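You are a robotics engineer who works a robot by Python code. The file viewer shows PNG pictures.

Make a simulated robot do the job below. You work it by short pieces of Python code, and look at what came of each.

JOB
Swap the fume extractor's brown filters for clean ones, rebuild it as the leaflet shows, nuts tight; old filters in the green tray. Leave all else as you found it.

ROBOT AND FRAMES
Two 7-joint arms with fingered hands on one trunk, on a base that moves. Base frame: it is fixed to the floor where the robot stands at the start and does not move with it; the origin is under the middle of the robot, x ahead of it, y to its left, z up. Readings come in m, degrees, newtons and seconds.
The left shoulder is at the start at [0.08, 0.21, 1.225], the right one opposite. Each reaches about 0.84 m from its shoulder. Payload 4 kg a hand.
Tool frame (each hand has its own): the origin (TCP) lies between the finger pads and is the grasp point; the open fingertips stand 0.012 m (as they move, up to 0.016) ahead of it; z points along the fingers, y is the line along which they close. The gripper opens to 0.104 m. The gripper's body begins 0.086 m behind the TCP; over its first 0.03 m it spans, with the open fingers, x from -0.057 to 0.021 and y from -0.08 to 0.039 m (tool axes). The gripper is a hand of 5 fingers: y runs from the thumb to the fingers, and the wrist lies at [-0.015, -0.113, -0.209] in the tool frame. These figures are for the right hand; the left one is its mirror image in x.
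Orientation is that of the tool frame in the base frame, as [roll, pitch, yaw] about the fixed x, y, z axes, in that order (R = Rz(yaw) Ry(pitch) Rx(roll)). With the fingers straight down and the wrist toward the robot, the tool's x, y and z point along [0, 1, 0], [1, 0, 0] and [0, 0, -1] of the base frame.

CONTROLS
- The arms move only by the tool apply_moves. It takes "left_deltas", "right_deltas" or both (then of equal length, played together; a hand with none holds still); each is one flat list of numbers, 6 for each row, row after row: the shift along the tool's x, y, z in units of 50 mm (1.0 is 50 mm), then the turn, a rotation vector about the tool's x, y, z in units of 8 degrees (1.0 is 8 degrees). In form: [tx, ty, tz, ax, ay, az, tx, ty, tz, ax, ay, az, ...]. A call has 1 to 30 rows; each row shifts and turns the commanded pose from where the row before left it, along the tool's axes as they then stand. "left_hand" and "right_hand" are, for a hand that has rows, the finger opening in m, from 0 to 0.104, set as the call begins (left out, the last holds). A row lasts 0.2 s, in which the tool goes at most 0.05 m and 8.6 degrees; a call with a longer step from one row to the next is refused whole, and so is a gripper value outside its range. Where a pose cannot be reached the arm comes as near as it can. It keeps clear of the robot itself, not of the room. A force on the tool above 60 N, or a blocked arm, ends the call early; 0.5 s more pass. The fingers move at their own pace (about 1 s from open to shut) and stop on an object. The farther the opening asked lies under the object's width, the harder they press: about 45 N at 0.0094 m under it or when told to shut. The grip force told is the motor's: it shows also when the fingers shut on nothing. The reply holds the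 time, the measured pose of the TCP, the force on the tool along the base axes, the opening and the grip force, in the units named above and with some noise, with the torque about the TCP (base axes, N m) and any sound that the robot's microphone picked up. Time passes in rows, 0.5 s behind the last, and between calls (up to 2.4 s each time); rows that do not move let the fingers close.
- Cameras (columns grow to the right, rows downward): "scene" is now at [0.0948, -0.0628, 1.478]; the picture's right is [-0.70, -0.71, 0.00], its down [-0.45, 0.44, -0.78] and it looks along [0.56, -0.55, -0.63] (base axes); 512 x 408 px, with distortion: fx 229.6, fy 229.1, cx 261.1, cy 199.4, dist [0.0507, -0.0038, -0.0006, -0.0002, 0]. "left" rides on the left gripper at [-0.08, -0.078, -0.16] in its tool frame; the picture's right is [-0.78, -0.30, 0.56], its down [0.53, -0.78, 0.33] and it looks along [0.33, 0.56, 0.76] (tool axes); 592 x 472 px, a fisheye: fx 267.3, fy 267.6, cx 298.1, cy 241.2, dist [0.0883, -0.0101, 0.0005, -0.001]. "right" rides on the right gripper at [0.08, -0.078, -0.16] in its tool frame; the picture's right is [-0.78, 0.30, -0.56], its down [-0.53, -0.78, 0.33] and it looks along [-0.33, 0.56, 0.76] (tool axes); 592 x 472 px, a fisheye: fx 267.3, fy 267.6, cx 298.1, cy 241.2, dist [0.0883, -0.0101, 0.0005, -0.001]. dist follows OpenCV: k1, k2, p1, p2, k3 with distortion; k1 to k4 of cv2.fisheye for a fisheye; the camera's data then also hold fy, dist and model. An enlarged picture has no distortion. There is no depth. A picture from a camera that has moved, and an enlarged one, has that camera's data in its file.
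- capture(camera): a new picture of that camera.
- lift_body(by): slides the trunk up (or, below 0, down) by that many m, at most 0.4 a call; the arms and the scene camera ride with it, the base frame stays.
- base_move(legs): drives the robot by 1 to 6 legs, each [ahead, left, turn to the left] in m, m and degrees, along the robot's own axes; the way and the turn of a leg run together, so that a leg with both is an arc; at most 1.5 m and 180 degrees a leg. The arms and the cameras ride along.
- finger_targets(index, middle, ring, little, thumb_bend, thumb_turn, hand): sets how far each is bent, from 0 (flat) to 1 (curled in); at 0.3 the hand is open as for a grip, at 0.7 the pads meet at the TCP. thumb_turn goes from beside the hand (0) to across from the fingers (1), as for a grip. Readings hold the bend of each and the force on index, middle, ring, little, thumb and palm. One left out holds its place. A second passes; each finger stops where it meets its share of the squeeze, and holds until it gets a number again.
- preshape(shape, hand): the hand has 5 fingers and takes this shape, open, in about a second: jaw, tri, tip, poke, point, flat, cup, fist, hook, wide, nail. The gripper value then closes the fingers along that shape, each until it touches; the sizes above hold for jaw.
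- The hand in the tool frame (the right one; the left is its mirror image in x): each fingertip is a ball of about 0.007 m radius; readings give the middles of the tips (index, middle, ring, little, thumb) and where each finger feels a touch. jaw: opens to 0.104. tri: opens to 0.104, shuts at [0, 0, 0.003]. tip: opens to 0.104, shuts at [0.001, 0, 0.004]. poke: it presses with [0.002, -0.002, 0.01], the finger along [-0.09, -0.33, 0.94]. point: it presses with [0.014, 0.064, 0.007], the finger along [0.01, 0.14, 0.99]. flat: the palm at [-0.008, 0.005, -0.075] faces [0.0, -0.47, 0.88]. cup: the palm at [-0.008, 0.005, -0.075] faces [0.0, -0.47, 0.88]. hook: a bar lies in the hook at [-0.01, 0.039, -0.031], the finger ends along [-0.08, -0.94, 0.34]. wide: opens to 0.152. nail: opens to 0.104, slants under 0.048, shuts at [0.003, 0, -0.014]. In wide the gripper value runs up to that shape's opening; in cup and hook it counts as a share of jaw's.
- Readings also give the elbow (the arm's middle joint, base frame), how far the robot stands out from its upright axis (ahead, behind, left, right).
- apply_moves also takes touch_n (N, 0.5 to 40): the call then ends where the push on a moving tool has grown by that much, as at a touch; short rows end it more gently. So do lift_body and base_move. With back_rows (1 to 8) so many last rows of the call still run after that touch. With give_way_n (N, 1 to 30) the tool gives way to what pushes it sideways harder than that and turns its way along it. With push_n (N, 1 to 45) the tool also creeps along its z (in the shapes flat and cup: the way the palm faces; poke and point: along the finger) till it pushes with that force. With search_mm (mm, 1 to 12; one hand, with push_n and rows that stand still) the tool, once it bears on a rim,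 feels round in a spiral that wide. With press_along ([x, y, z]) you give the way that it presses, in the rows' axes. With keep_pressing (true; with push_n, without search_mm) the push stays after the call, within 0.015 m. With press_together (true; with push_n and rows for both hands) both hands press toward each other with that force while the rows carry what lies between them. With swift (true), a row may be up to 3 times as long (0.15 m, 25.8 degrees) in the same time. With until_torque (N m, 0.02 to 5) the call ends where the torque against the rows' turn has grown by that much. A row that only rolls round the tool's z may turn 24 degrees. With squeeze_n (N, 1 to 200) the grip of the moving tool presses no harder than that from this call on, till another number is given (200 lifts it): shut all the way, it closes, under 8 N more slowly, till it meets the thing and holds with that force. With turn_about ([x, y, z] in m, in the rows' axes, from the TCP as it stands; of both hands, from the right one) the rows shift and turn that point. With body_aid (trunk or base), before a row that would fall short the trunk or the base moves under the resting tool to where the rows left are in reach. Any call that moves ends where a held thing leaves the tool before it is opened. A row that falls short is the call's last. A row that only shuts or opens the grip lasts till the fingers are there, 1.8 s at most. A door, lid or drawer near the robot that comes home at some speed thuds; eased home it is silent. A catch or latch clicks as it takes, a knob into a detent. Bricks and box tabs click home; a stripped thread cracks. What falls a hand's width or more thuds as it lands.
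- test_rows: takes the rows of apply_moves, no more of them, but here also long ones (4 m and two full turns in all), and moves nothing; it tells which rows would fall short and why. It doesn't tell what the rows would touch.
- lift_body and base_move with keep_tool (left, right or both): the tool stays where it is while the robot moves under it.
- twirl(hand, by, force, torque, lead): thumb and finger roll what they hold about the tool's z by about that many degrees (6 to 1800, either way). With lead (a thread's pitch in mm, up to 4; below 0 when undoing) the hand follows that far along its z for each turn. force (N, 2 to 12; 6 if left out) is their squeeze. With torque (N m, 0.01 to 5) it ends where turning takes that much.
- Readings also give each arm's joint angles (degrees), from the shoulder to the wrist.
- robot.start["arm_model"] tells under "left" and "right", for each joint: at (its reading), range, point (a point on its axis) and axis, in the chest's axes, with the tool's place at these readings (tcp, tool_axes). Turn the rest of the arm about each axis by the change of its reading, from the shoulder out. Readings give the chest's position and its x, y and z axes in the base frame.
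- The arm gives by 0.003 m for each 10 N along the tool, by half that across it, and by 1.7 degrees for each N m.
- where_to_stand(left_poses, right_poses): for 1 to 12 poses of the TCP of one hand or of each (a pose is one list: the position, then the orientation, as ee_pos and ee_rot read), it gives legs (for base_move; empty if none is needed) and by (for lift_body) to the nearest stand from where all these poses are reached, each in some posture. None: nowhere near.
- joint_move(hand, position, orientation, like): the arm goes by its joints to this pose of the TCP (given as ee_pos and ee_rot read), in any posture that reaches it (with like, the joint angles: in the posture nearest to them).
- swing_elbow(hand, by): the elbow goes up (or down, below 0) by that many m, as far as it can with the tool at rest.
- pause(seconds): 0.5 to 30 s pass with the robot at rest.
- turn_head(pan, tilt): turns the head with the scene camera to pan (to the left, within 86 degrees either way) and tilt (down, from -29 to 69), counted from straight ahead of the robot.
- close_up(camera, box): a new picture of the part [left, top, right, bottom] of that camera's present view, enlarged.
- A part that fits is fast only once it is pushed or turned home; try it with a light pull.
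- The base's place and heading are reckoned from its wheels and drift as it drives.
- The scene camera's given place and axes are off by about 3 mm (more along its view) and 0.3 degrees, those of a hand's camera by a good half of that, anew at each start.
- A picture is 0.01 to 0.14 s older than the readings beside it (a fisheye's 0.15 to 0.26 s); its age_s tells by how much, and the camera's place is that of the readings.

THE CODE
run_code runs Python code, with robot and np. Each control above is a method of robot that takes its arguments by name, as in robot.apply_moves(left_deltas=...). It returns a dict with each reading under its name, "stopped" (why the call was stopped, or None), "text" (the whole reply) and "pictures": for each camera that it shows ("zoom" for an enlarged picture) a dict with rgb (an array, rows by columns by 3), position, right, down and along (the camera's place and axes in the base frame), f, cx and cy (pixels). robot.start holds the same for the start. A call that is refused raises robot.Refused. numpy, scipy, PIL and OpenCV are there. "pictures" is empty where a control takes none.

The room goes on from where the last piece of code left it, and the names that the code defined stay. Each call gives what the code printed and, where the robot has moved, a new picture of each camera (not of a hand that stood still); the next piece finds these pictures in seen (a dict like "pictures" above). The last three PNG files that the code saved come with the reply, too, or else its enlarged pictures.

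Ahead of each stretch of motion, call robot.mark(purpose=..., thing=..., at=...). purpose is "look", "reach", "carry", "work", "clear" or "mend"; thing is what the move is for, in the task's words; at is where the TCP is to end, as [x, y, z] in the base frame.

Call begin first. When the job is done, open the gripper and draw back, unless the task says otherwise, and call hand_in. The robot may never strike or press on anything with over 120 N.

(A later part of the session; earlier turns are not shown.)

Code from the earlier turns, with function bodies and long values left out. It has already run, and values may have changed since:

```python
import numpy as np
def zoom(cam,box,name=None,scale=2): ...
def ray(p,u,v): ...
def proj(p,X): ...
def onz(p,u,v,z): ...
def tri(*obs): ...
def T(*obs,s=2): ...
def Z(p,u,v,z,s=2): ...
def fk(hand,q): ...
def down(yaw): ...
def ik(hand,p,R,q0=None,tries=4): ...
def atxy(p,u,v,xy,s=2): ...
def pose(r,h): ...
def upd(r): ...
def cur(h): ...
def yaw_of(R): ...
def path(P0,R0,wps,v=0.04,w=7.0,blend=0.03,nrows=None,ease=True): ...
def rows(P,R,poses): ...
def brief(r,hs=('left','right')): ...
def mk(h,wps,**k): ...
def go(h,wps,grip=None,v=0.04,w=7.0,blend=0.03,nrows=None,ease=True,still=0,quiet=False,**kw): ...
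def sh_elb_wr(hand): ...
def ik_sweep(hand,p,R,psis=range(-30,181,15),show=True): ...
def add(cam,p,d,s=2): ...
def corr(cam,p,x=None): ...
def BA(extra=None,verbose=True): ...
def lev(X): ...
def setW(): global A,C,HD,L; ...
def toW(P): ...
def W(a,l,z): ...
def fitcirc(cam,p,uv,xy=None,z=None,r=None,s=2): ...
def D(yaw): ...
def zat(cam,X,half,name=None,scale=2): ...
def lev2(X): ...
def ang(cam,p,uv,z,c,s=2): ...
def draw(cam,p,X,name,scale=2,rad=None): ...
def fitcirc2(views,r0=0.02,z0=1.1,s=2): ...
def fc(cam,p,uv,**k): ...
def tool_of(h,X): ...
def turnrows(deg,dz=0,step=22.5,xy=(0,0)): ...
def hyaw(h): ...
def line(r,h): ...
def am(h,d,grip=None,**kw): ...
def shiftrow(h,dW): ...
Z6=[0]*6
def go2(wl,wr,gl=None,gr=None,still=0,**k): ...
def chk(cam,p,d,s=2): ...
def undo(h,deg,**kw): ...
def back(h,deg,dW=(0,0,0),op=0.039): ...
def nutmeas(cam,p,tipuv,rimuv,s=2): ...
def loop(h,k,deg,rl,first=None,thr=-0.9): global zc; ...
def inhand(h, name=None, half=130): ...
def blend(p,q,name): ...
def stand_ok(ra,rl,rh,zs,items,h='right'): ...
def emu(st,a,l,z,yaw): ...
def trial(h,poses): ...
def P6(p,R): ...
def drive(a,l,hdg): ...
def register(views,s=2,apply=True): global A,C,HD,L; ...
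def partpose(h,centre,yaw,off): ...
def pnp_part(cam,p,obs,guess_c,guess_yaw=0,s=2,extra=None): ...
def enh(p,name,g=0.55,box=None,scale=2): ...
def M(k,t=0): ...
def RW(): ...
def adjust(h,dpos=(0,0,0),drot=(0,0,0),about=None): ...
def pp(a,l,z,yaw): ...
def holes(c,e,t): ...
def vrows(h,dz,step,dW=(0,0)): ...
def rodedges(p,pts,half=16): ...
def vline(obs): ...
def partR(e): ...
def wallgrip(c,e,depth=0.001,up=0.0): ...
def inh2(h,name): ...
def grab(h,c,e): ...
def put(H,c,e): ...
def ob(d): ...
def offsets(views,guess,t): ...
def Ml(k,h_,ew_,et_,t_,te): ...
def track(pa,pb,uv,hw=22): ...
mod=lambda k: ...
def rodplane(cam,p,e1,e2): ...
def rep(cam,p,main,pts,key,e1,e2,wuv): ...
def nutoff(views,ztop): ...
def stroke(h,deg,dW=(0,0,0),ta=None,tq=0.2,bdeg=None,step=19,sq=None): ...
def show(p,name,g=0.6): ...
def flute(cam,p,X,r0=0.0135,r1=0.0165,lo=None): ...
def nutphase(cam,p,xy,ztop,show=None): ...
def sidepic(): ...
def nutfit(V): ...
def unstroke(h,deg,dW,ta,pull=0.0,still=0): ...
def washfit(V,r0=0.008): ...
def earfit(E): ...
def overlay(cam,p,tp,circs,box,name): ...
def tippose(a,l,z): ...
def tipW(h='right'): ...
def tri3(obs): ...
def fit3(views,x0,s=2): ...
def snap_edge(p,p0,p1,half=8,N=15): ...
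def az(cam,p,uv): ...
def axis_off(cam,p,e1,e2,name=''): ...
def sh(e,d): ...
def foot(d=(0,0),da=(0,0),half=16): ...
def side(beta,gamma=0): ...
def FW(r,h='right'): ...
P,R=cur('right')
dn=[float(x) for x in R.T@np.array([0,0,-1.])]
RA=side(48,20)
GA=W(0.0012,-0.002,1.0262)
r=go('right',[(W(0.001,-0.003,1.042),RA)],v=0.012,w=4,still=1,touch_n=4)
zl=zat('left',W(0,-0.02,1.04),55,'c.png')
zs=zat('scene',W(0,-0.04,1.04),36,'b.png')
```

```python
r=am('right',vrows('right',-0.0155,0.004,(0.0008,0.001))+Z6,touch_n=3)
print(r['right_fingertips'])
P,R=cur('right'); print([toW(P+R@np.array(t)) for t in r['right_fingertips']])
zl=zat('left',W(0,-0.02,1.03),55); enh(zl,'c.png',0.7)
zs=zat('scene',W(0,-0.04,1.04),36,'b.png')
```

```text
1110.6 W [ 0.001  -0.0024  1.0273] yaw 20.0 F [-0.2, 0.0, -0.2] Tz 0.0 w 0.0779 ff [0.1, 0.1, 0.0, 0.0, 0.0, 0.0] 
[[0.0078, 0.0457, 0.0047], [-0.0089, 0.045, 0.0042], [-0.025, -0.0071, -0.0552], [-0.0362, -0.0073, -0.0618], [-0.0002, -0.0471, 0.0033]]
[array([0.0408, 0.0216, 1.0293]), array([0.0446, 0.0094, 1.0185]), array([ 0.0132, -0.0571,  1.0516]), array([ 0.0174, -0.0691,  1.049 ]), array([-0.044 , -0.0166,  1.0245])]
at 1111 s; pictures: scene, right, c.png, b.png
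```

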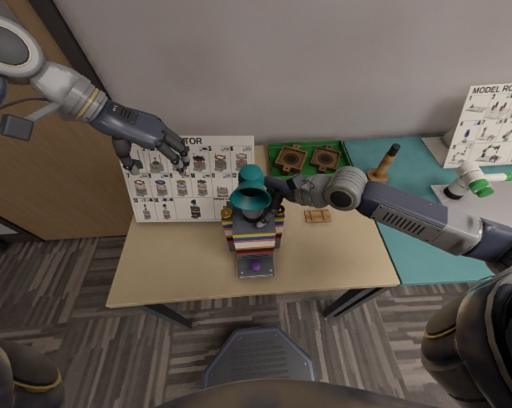

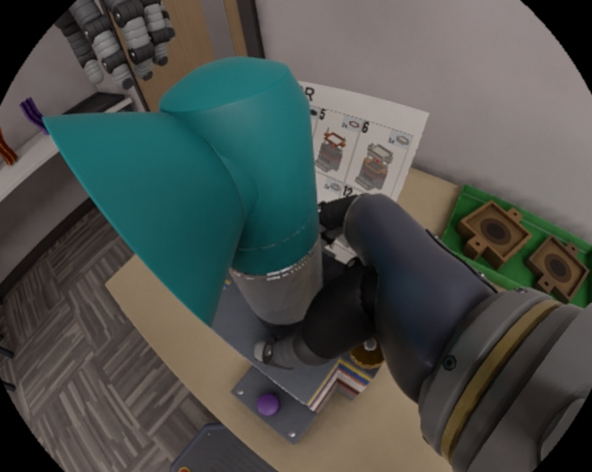

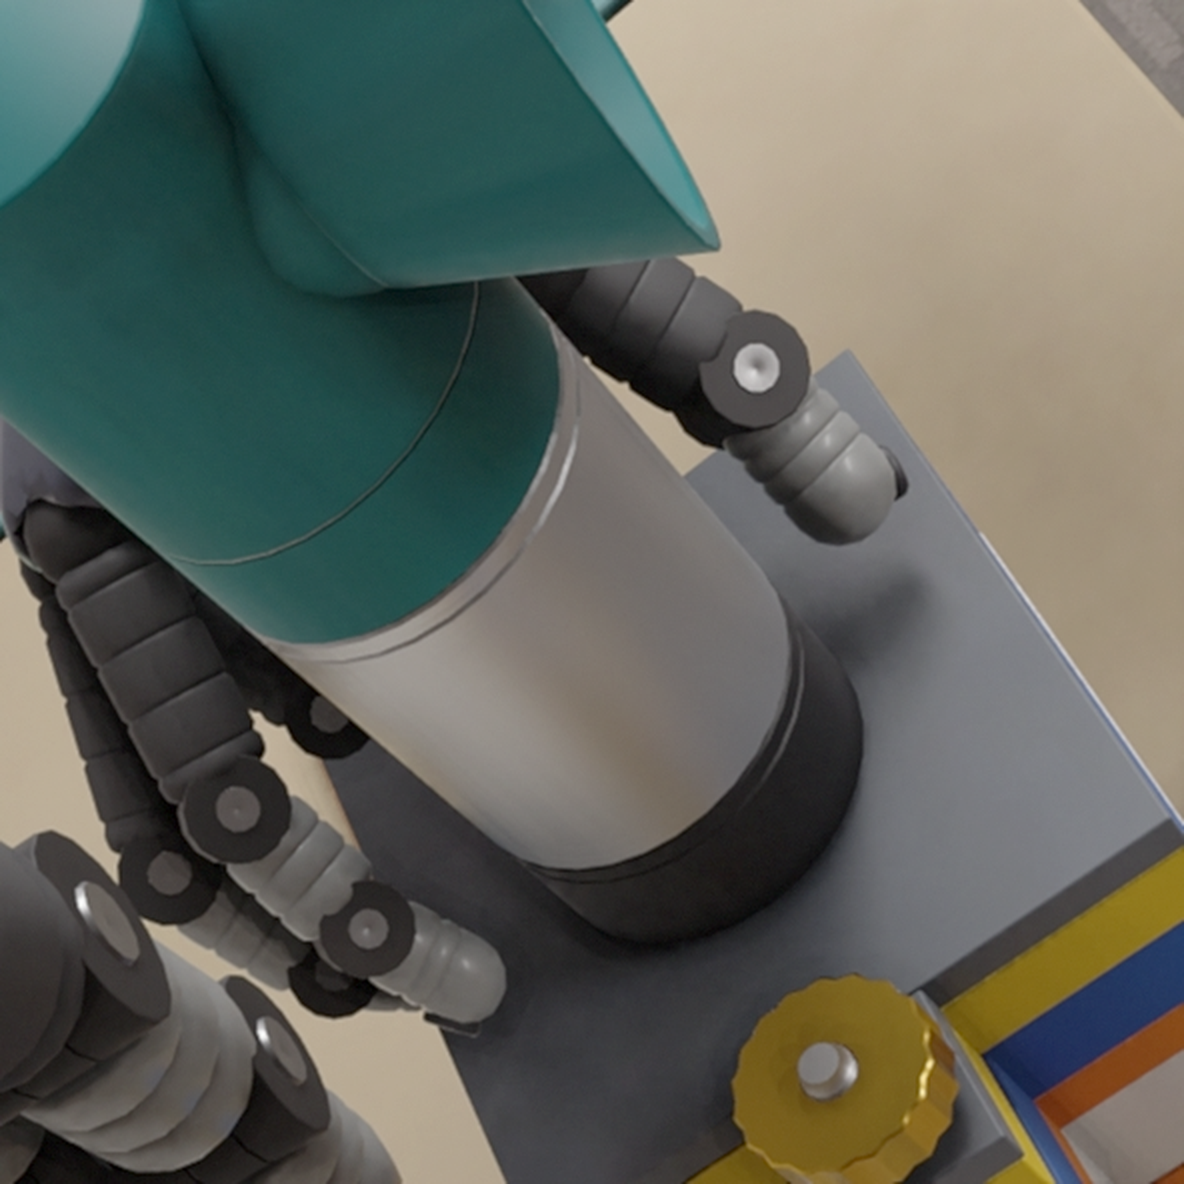

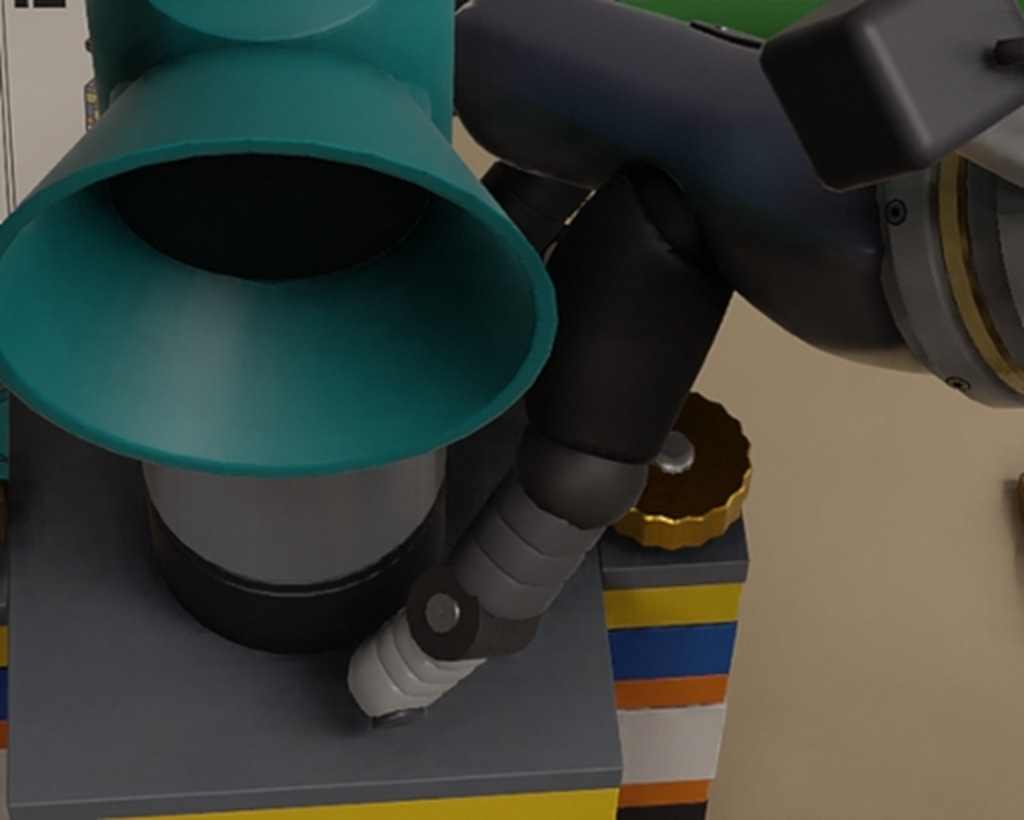

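```python
r=am('right',Z6*7,grip=0.038,squeeze_n=18)
print(FW(r),r['right_ft_torque'],r['right_touch'],r['right_grasp_force'])
P,R=cur('right'); print([toW(P+R@np.array(t)) for t in r['right_touch'] if t is not None])
zl=zat('left',W(0,-0.0,1.03),45); enh(zl,'c.png',0.7)
zs=zat('scene',W(0,-0.02,1.04),30); enh(zs,'b.png',0.7)
```

```text
1113.0 W [ 0.0011 -0.0021  1.0272] yaw 19.9 F [0.5, 0.3, -0.7] Tz 0.01 w 0.0442 ff [7.9, 9.8, 0.0, 0.0, 18.0, 0.0] 
[-0.02 -0.29 -0.04] [-0.01, -0.01, 0.01] [[0.0076, 0.0254, 0.003], [-0.0078, 0.0239, 0.0041], None, None, [-0.0007, -0.0274, 0.0029]] 18.0
[array([0.0223, 0.0137, 1.0302]), array([0.0246, 0.0032, 1.0191]), array([-0.0252, -0.0101,  1.0244])]
at 1113 s; pictures: scene, right, c.png, b.png
```

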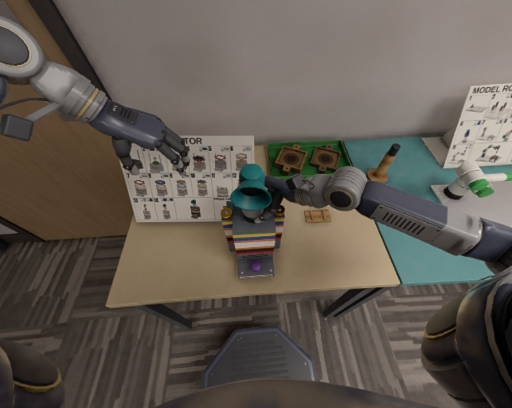

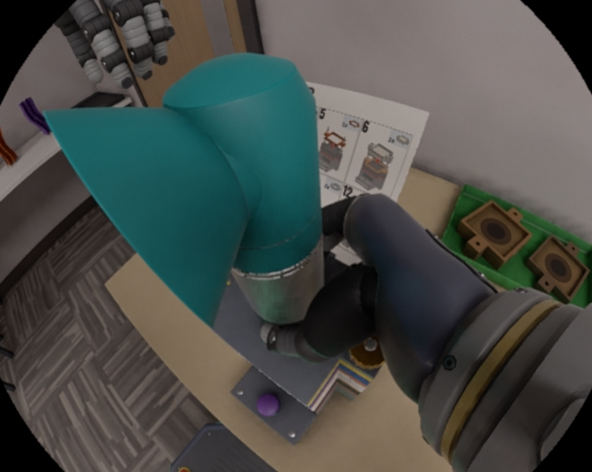

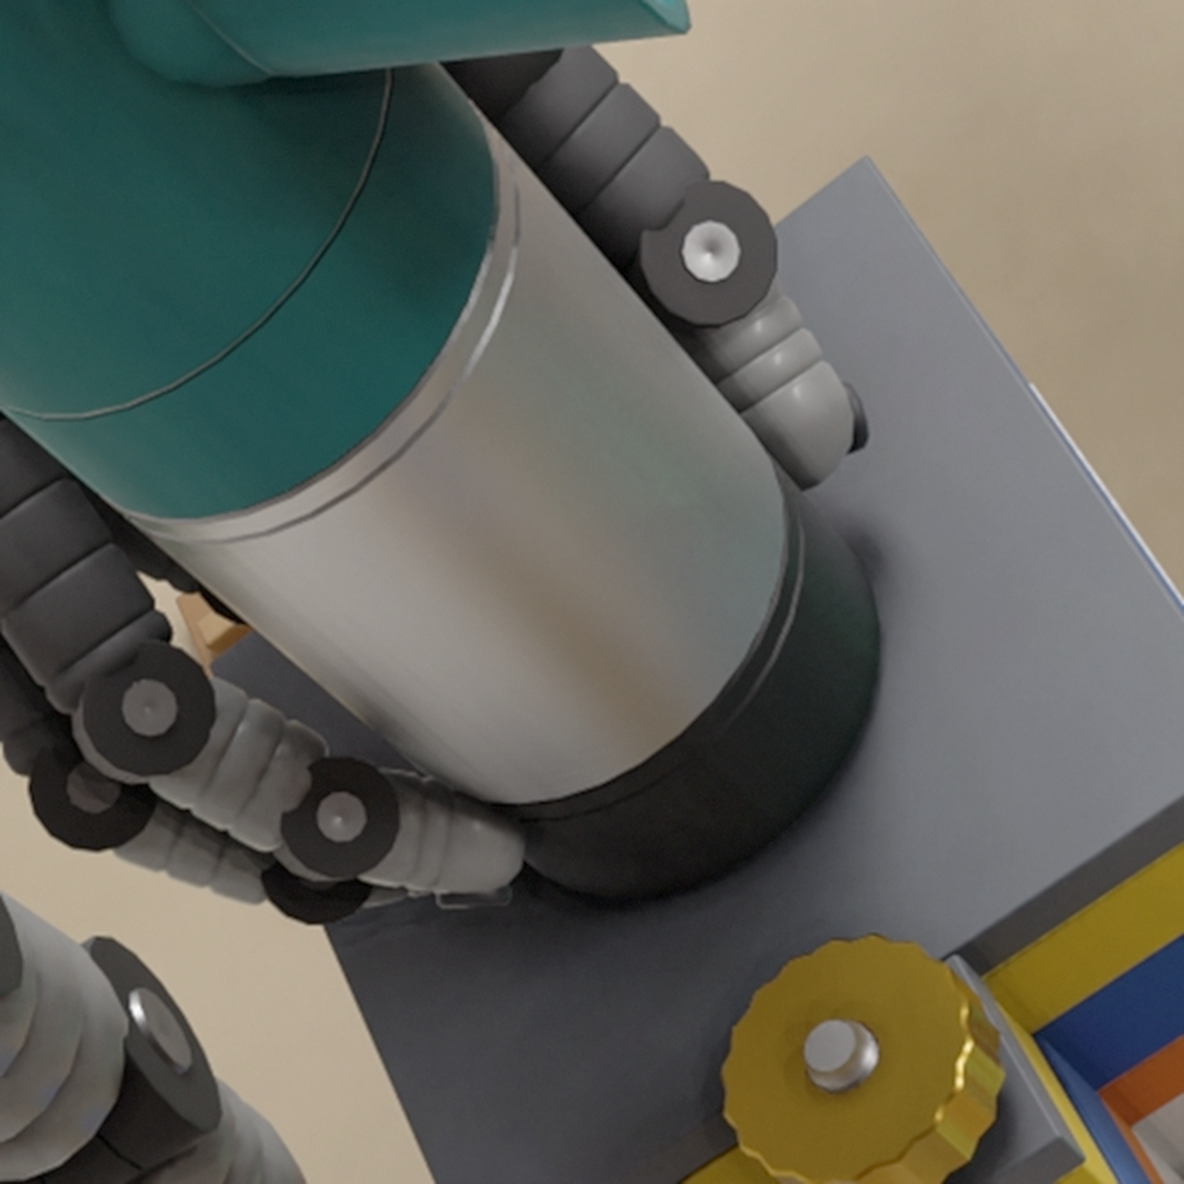

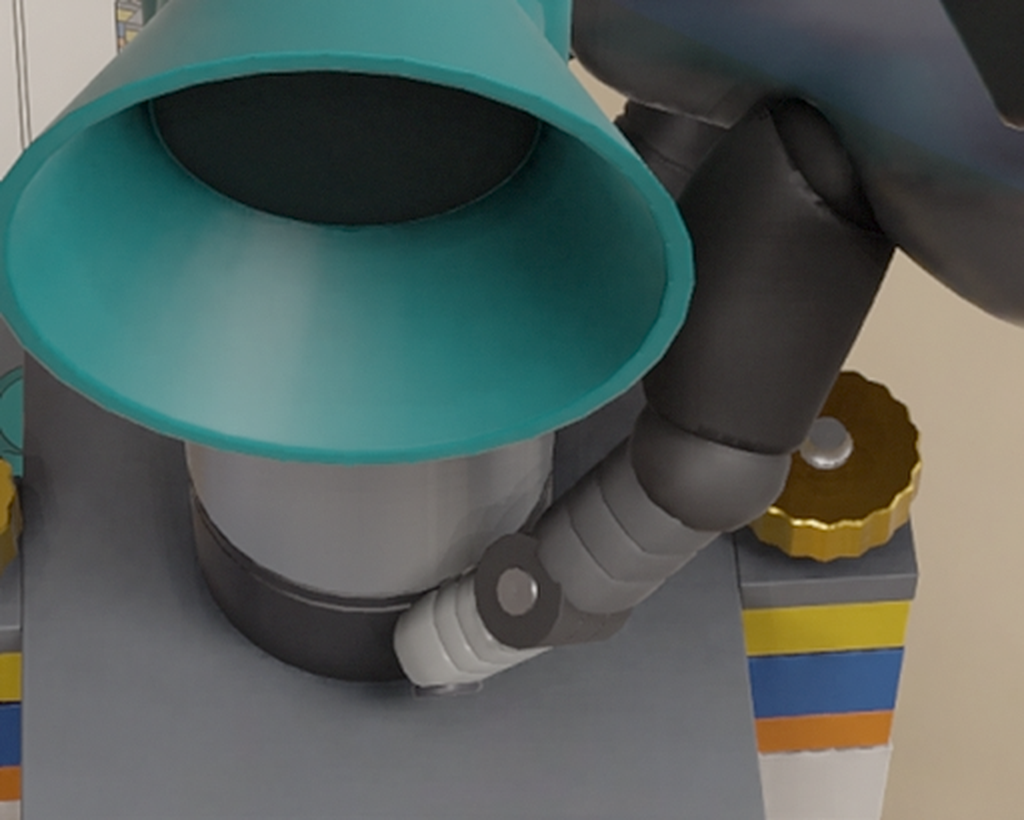

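```python
robot.mark(purpose='work',thing='black adapter',at=[float(x) for x in W(0.001,-0.002,1.025)])
P,R=cur('right'); dn=[float(x) for x in R.T@np.array([0,0,-1.])]
r=am('right',Z6*7,push_n=11,press_along=dn)
print(FW(r),r['right_ft_torque'],r['right_ee_rot'])
P,R=cur('right'); print([toW(P+R@np.array(t)) for t in r['right_touch'] if t is not None])
```

```text
1114.6 W [ 0.0017 -0.0021  1.0242] yaw 19.8 F [0.5, -2.7, 11.2] Tz 0.09 w 0.0442 ff [7.8, 9.9, 0.0, 0.0, 17.5, 0.0] ['heard: snap']
[ 0.56 -2.07  9.56] [0.04, 0.03, 0.09] [178.9, -42.5, 92.3]
[array([0.0223, 0.0136, 1.0282]), array([0.0257, 0.0023, 1.016 ]), array([-0.0259, -0.009 ,  1.0229])]
at 1115 s; pictures: scene
```

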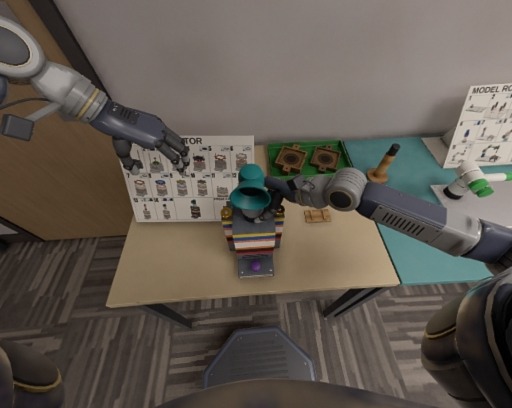

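```python
r=am('right',vrows('right',0.006,0.002)+Z6*2); print(FW(r),r['right_ft_torque'])
for i in range(5):
    F=FW(r)
    if F[2]<-3.4 or toW(cur('right')[0])[2]>1.031 or 'heard' in r['text']: break
    r=am('right',vrows('right',float(np.clip((F[2]+4.0)*0.0004,0.0008,0.0025)),0.001,tuple(np.clip(F[:2]*0.0002,-0.0004,0.0004)))+Z6*2); print(FW(r),r['right_ft_torque'])
zl=zat('left',W(0,0.0,1.03),36); enh(zl,'c.png',0.6)
```

```text
1115.7 W [ 0.0016 -0.0016  1.0256] yaw 19.8 F [1.2, -0.9, 1.1] Tz 0.0 w 0.0442 ff [8.2, 10.3, 0.0, 0.0, 17.2, 0.0] 
[1.39 0.16 1.91] [-0.03, 0.0, 0.0]
1117.5 W [ 0.0015 -0.0018  1.0265] yaw 19.8 F [-0.9, -1.4, -0.3] Tz -0.05 w 0.0436 ff [7.5, 9.7, 0.1, 0.0, 17.9, 0.0] 
[-0.02 -0.06  0.  ] [-0.03, 0.01, -0.05]
1118.4 W [ 0.0017 -0.0005  1.0281] yaw 19.8 F [-0.6, -0.2, -3.8] Tz -0.02 w 0.0436 ff [8.4, 9.2, 0.0, 0.0, 17.9, 0.1] 
[-0.46 -0.39 -3.68] [-0.07, -0.03, -0.02]
at 1118 s; pictures: scene, c.png
```

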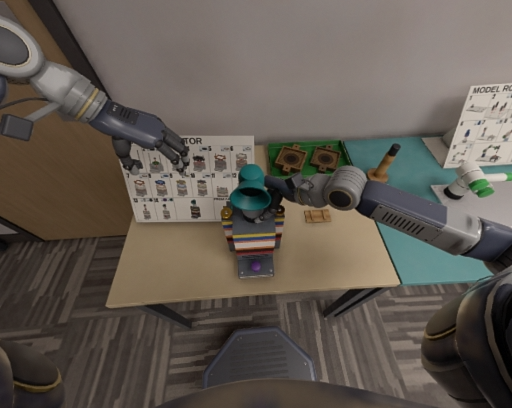

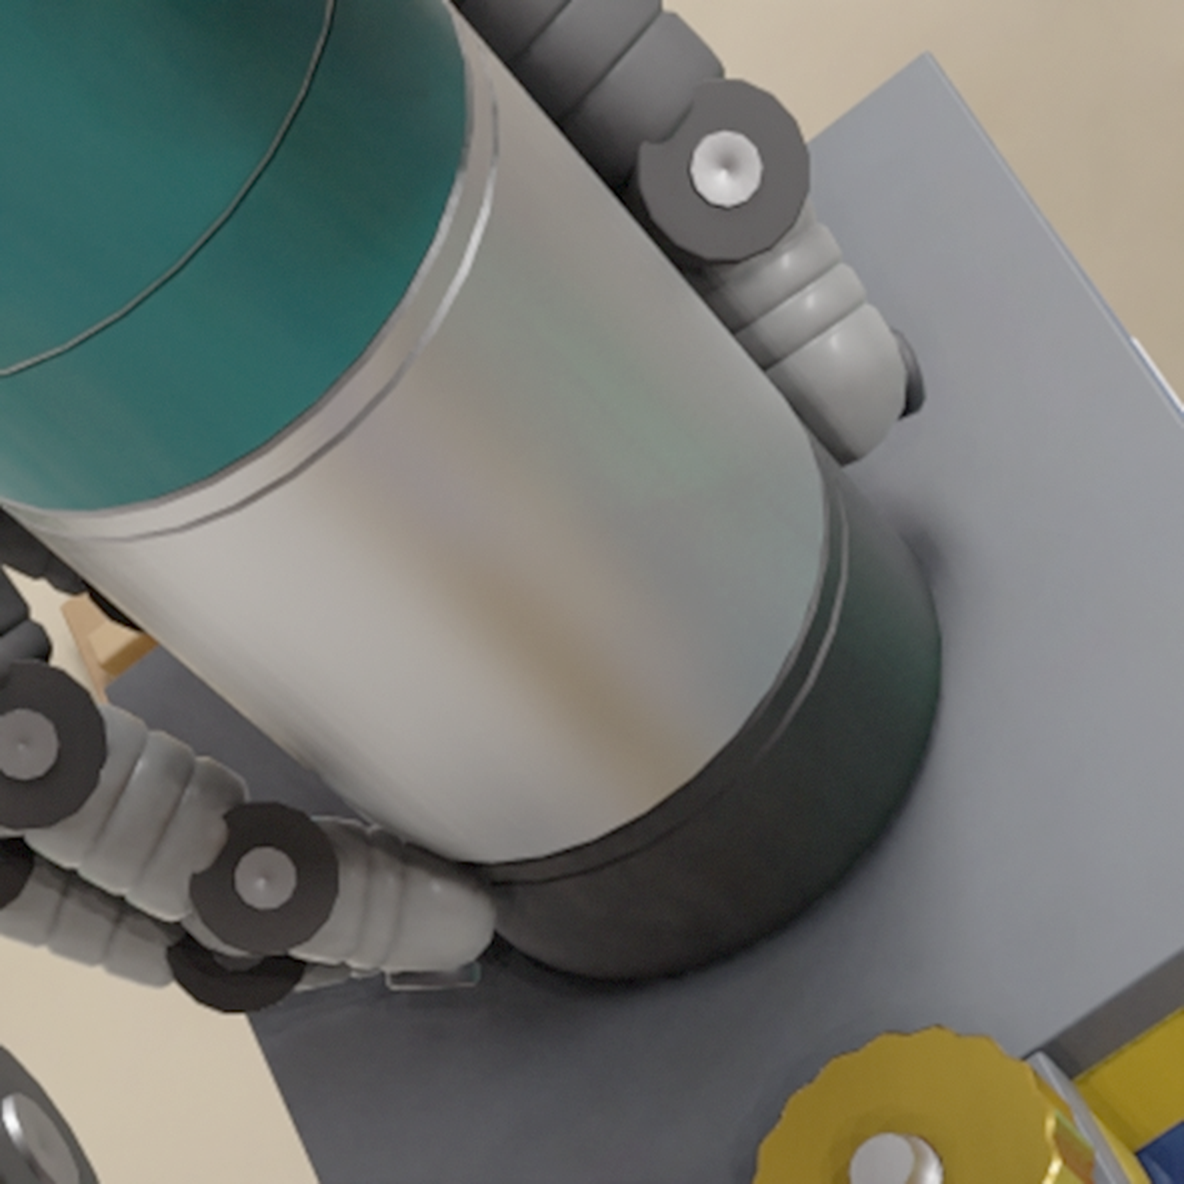

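```python
RE=W(-0.02,-0.26,1.14); LE=W(-0.04,0.27,1.17)
robot.mark(purpose='clear',thing='fume extractor',at=[float(x) for x in RE])
r=am('right',vrows('right',-0.001,0.001)+Z6*2,grip=0.082)
P,R=cur('right'); h=RW()@np.array([-np.sin(np.radians(20)),np.cos(np.radians(20)),0])
back=-h*np.cos(np.radians(42))+np.array([0,0,np.sin(np.radians(42))])
print(toW(P),FW(r))
r=go2([(LE,D(-85))],[(P+back*0.12,RA),(RE,RA)],v=0.03,still=1)
zs=zat('scene',W(0,0,1.03),60,'b.png')
```

```text
1121.4 W [0.0021 0.0005 1.0282] yaw 20.0 F [-0.1, 0.4, -0.8] Tz -0.02 w 0.0822 ff [0.0, 0.0, 0.0, 0.1, 0.1, 0.0] 
[0.0021 0.0005 1.0282] [ 0.04  0.21 -0.03]
t 1124.1 stopped: None
  left pos [ 0.5998 -0.3128  1.1695] ('W', array([-0.0397,  0.2683,  1.1695])) rot [180.0, -0.2, -13.3] F [0.0, -0.3, 0.1] T [-0.01, 0.01, 0.0] w 0.0803 g 0.1 ff [0.0, 0.0, 0.0, 0.0, 0.0, 0.0] q [73.2, 87.3, -69.1, 97.9, 122.2, -91.3, -55.7]
  right pos [ 0.4522 -0.8223  1.141 ] ('W', array([-0.02  , -0.2618,  1.141 ])) rot [179.8, -41.9, 91.7] F [0.3, -0.8, -0.1] T [-0.01, 0.0, 0.01] w 0.0822 g 0.0 ff [0.0, 0.0, 0.0, 0.0, 0.1, 0.0] q [92.0, 72.5, -76.2, 100.2, 118.6, -74.4, 0.1]
  note: left joints allow a turn about the tool's z of: [60.0, -70.0] | right joints allow a turn about the tool's z of: [60.0, -100.0]
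at 1124 s; pictures: scene, right, left, b.png
```

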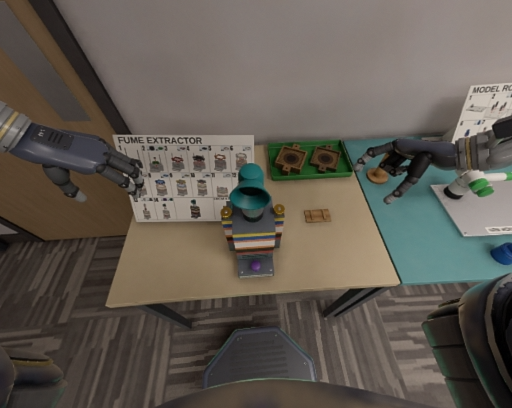

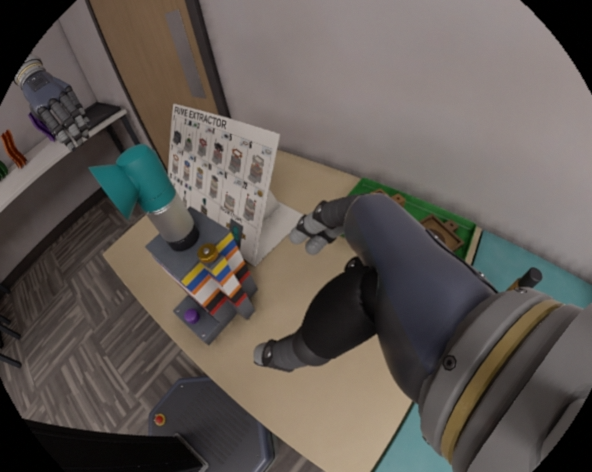

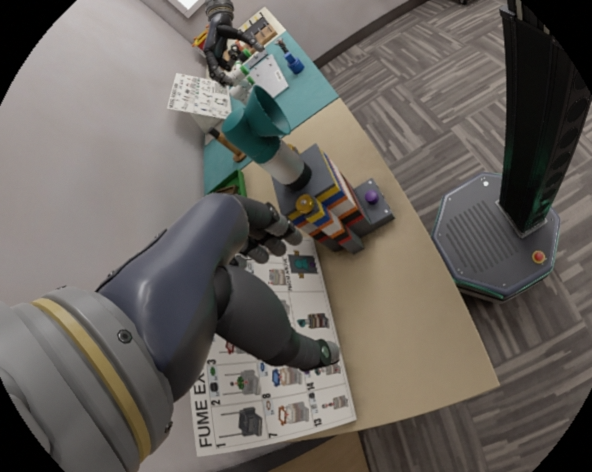

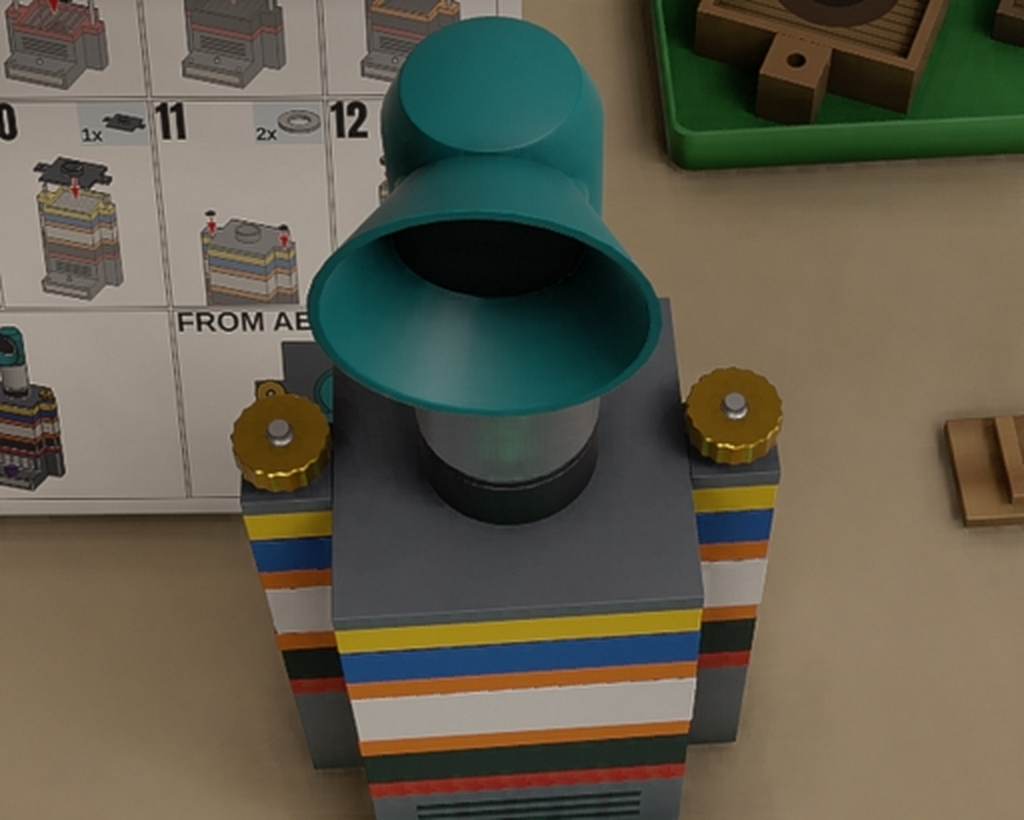

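```python
zr=zat('right',W(0,-0.02,1.0),85); enh(zr,'a.png',0.8)
zl=zat('left',W(-0.01,0.02,1.0),80); enh(zl,'c.png',0.8)
zs=zoom('scene',[200,125,370,290],'b.png',2)
r=robot.capture(camera='scene'); print([l for l in r['text'].split('\n') if l.startswith('heard')])
```

```text
[]
at 1124 s; pictures: a.png, c.png, b.png
```

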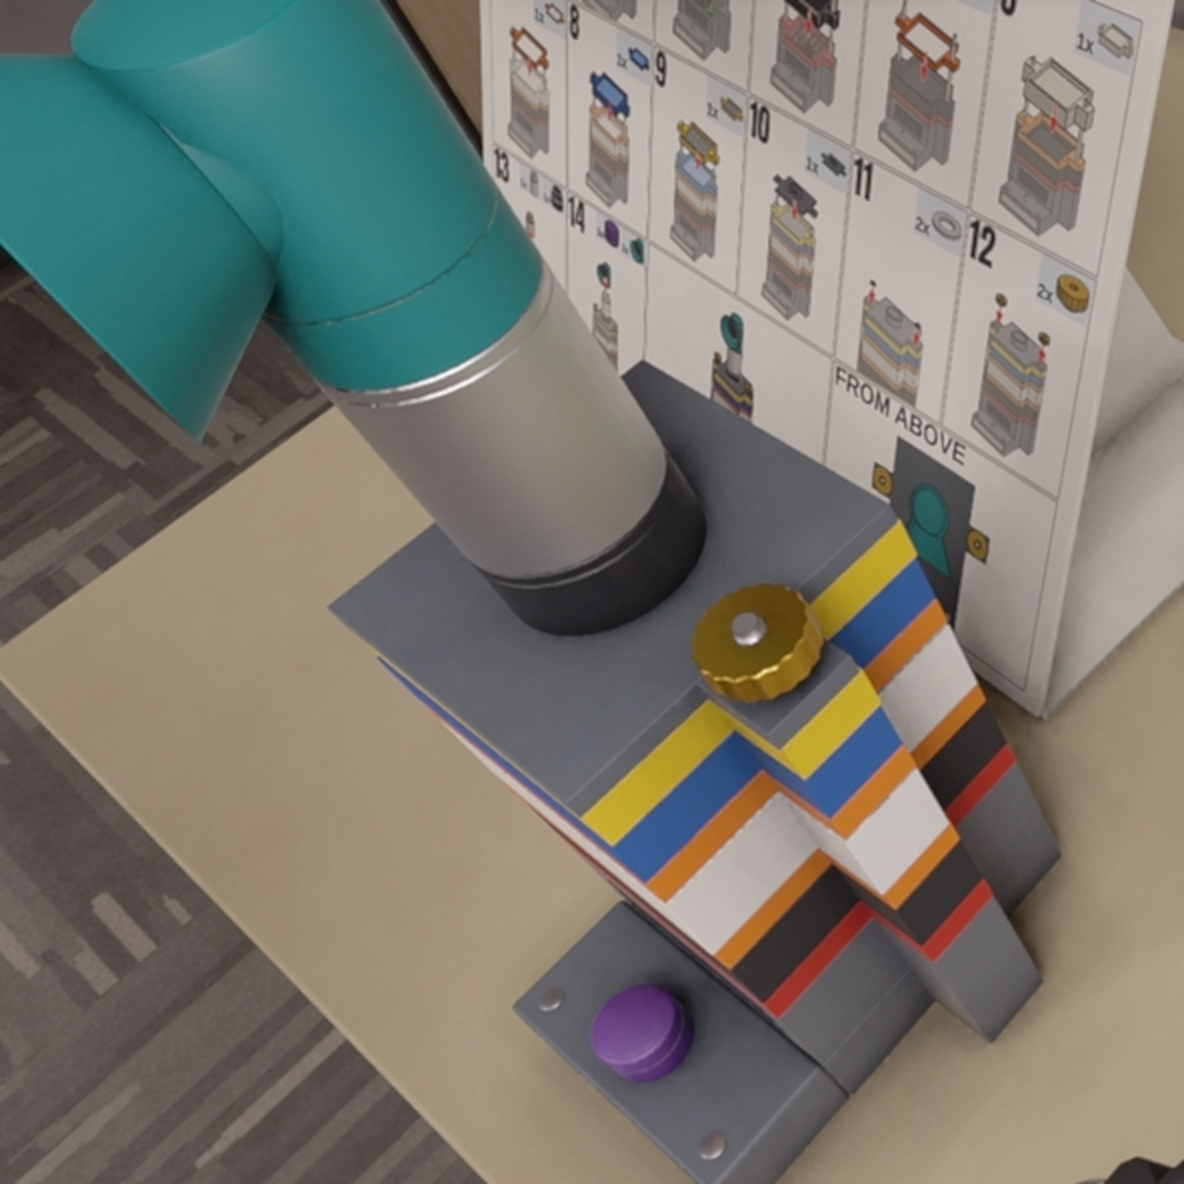

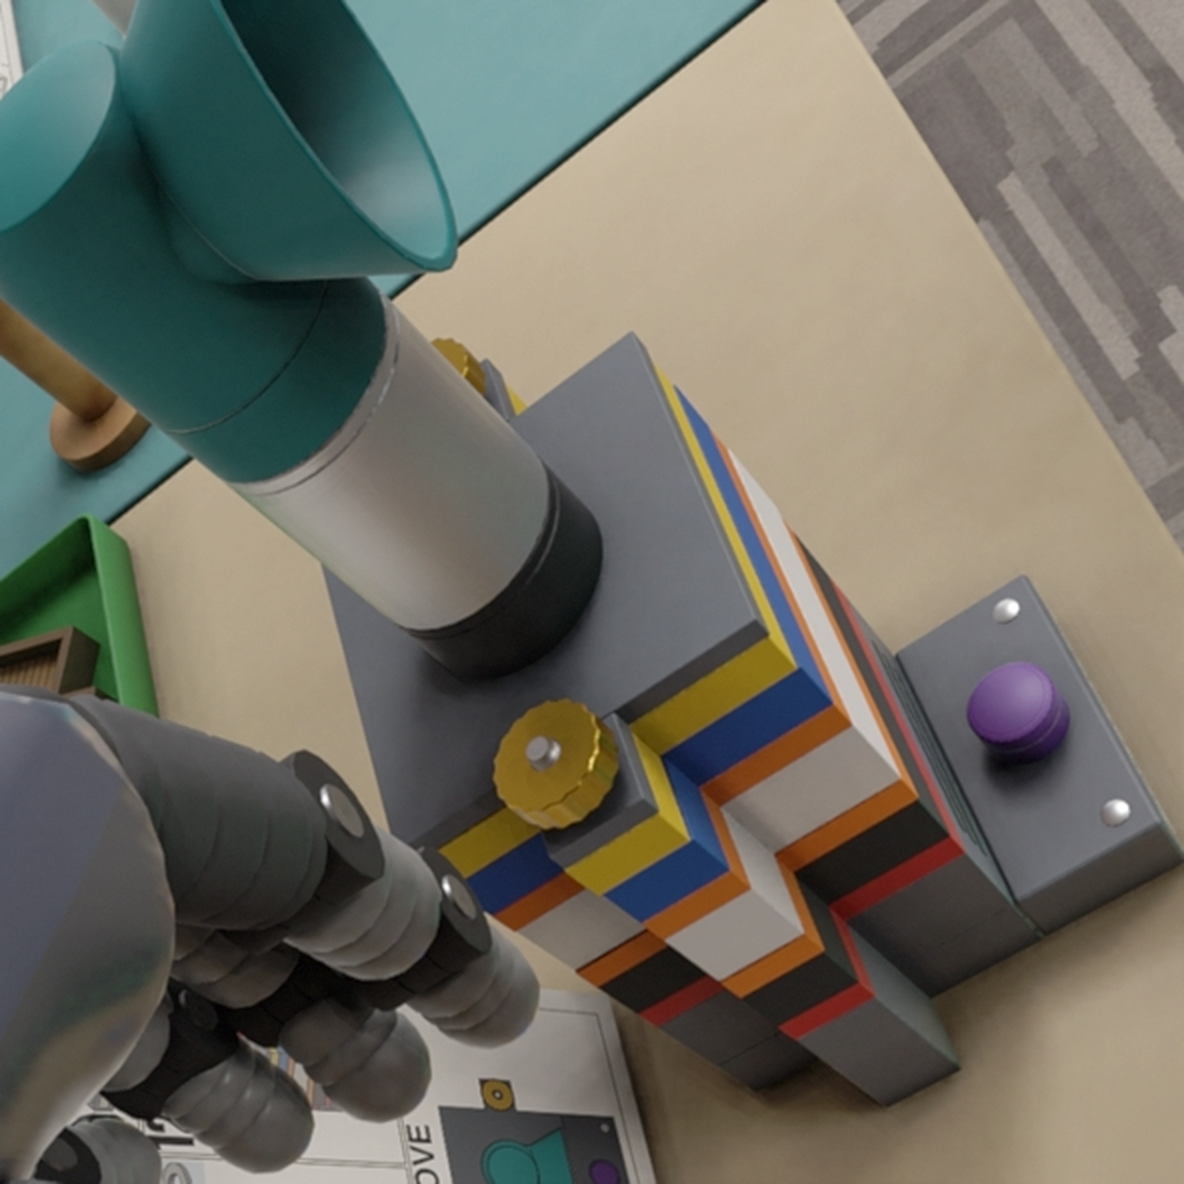

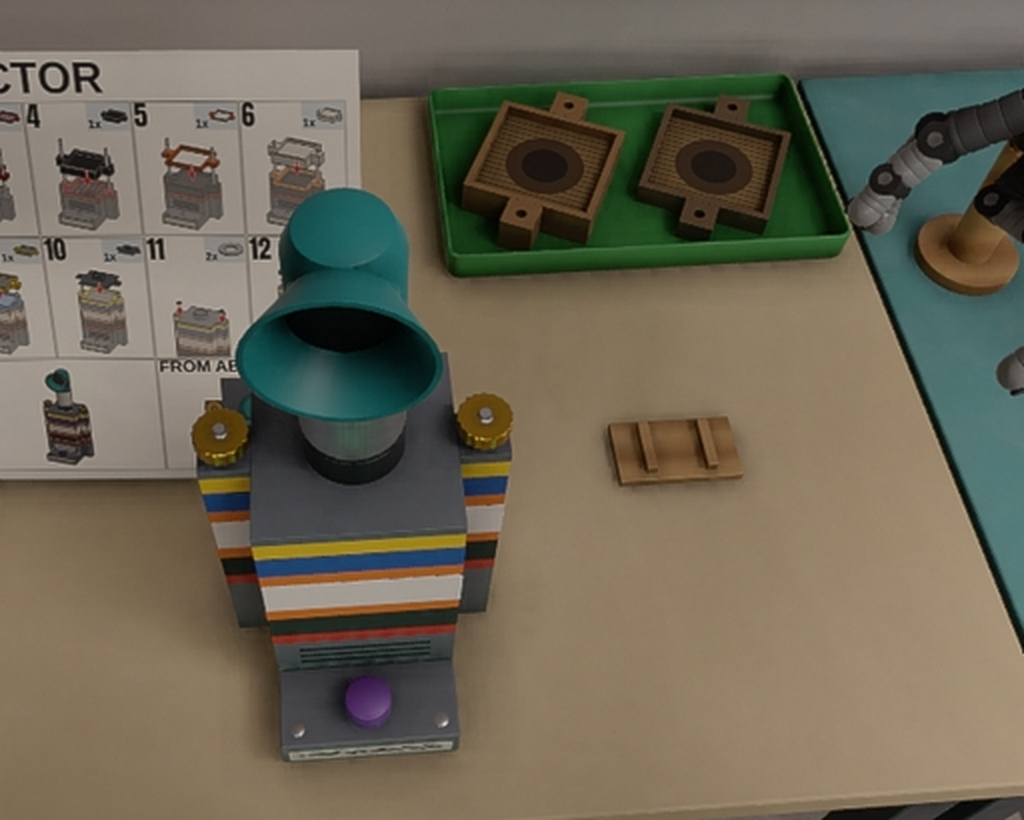

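Request:
hand_in()

```text
Handed in.
```

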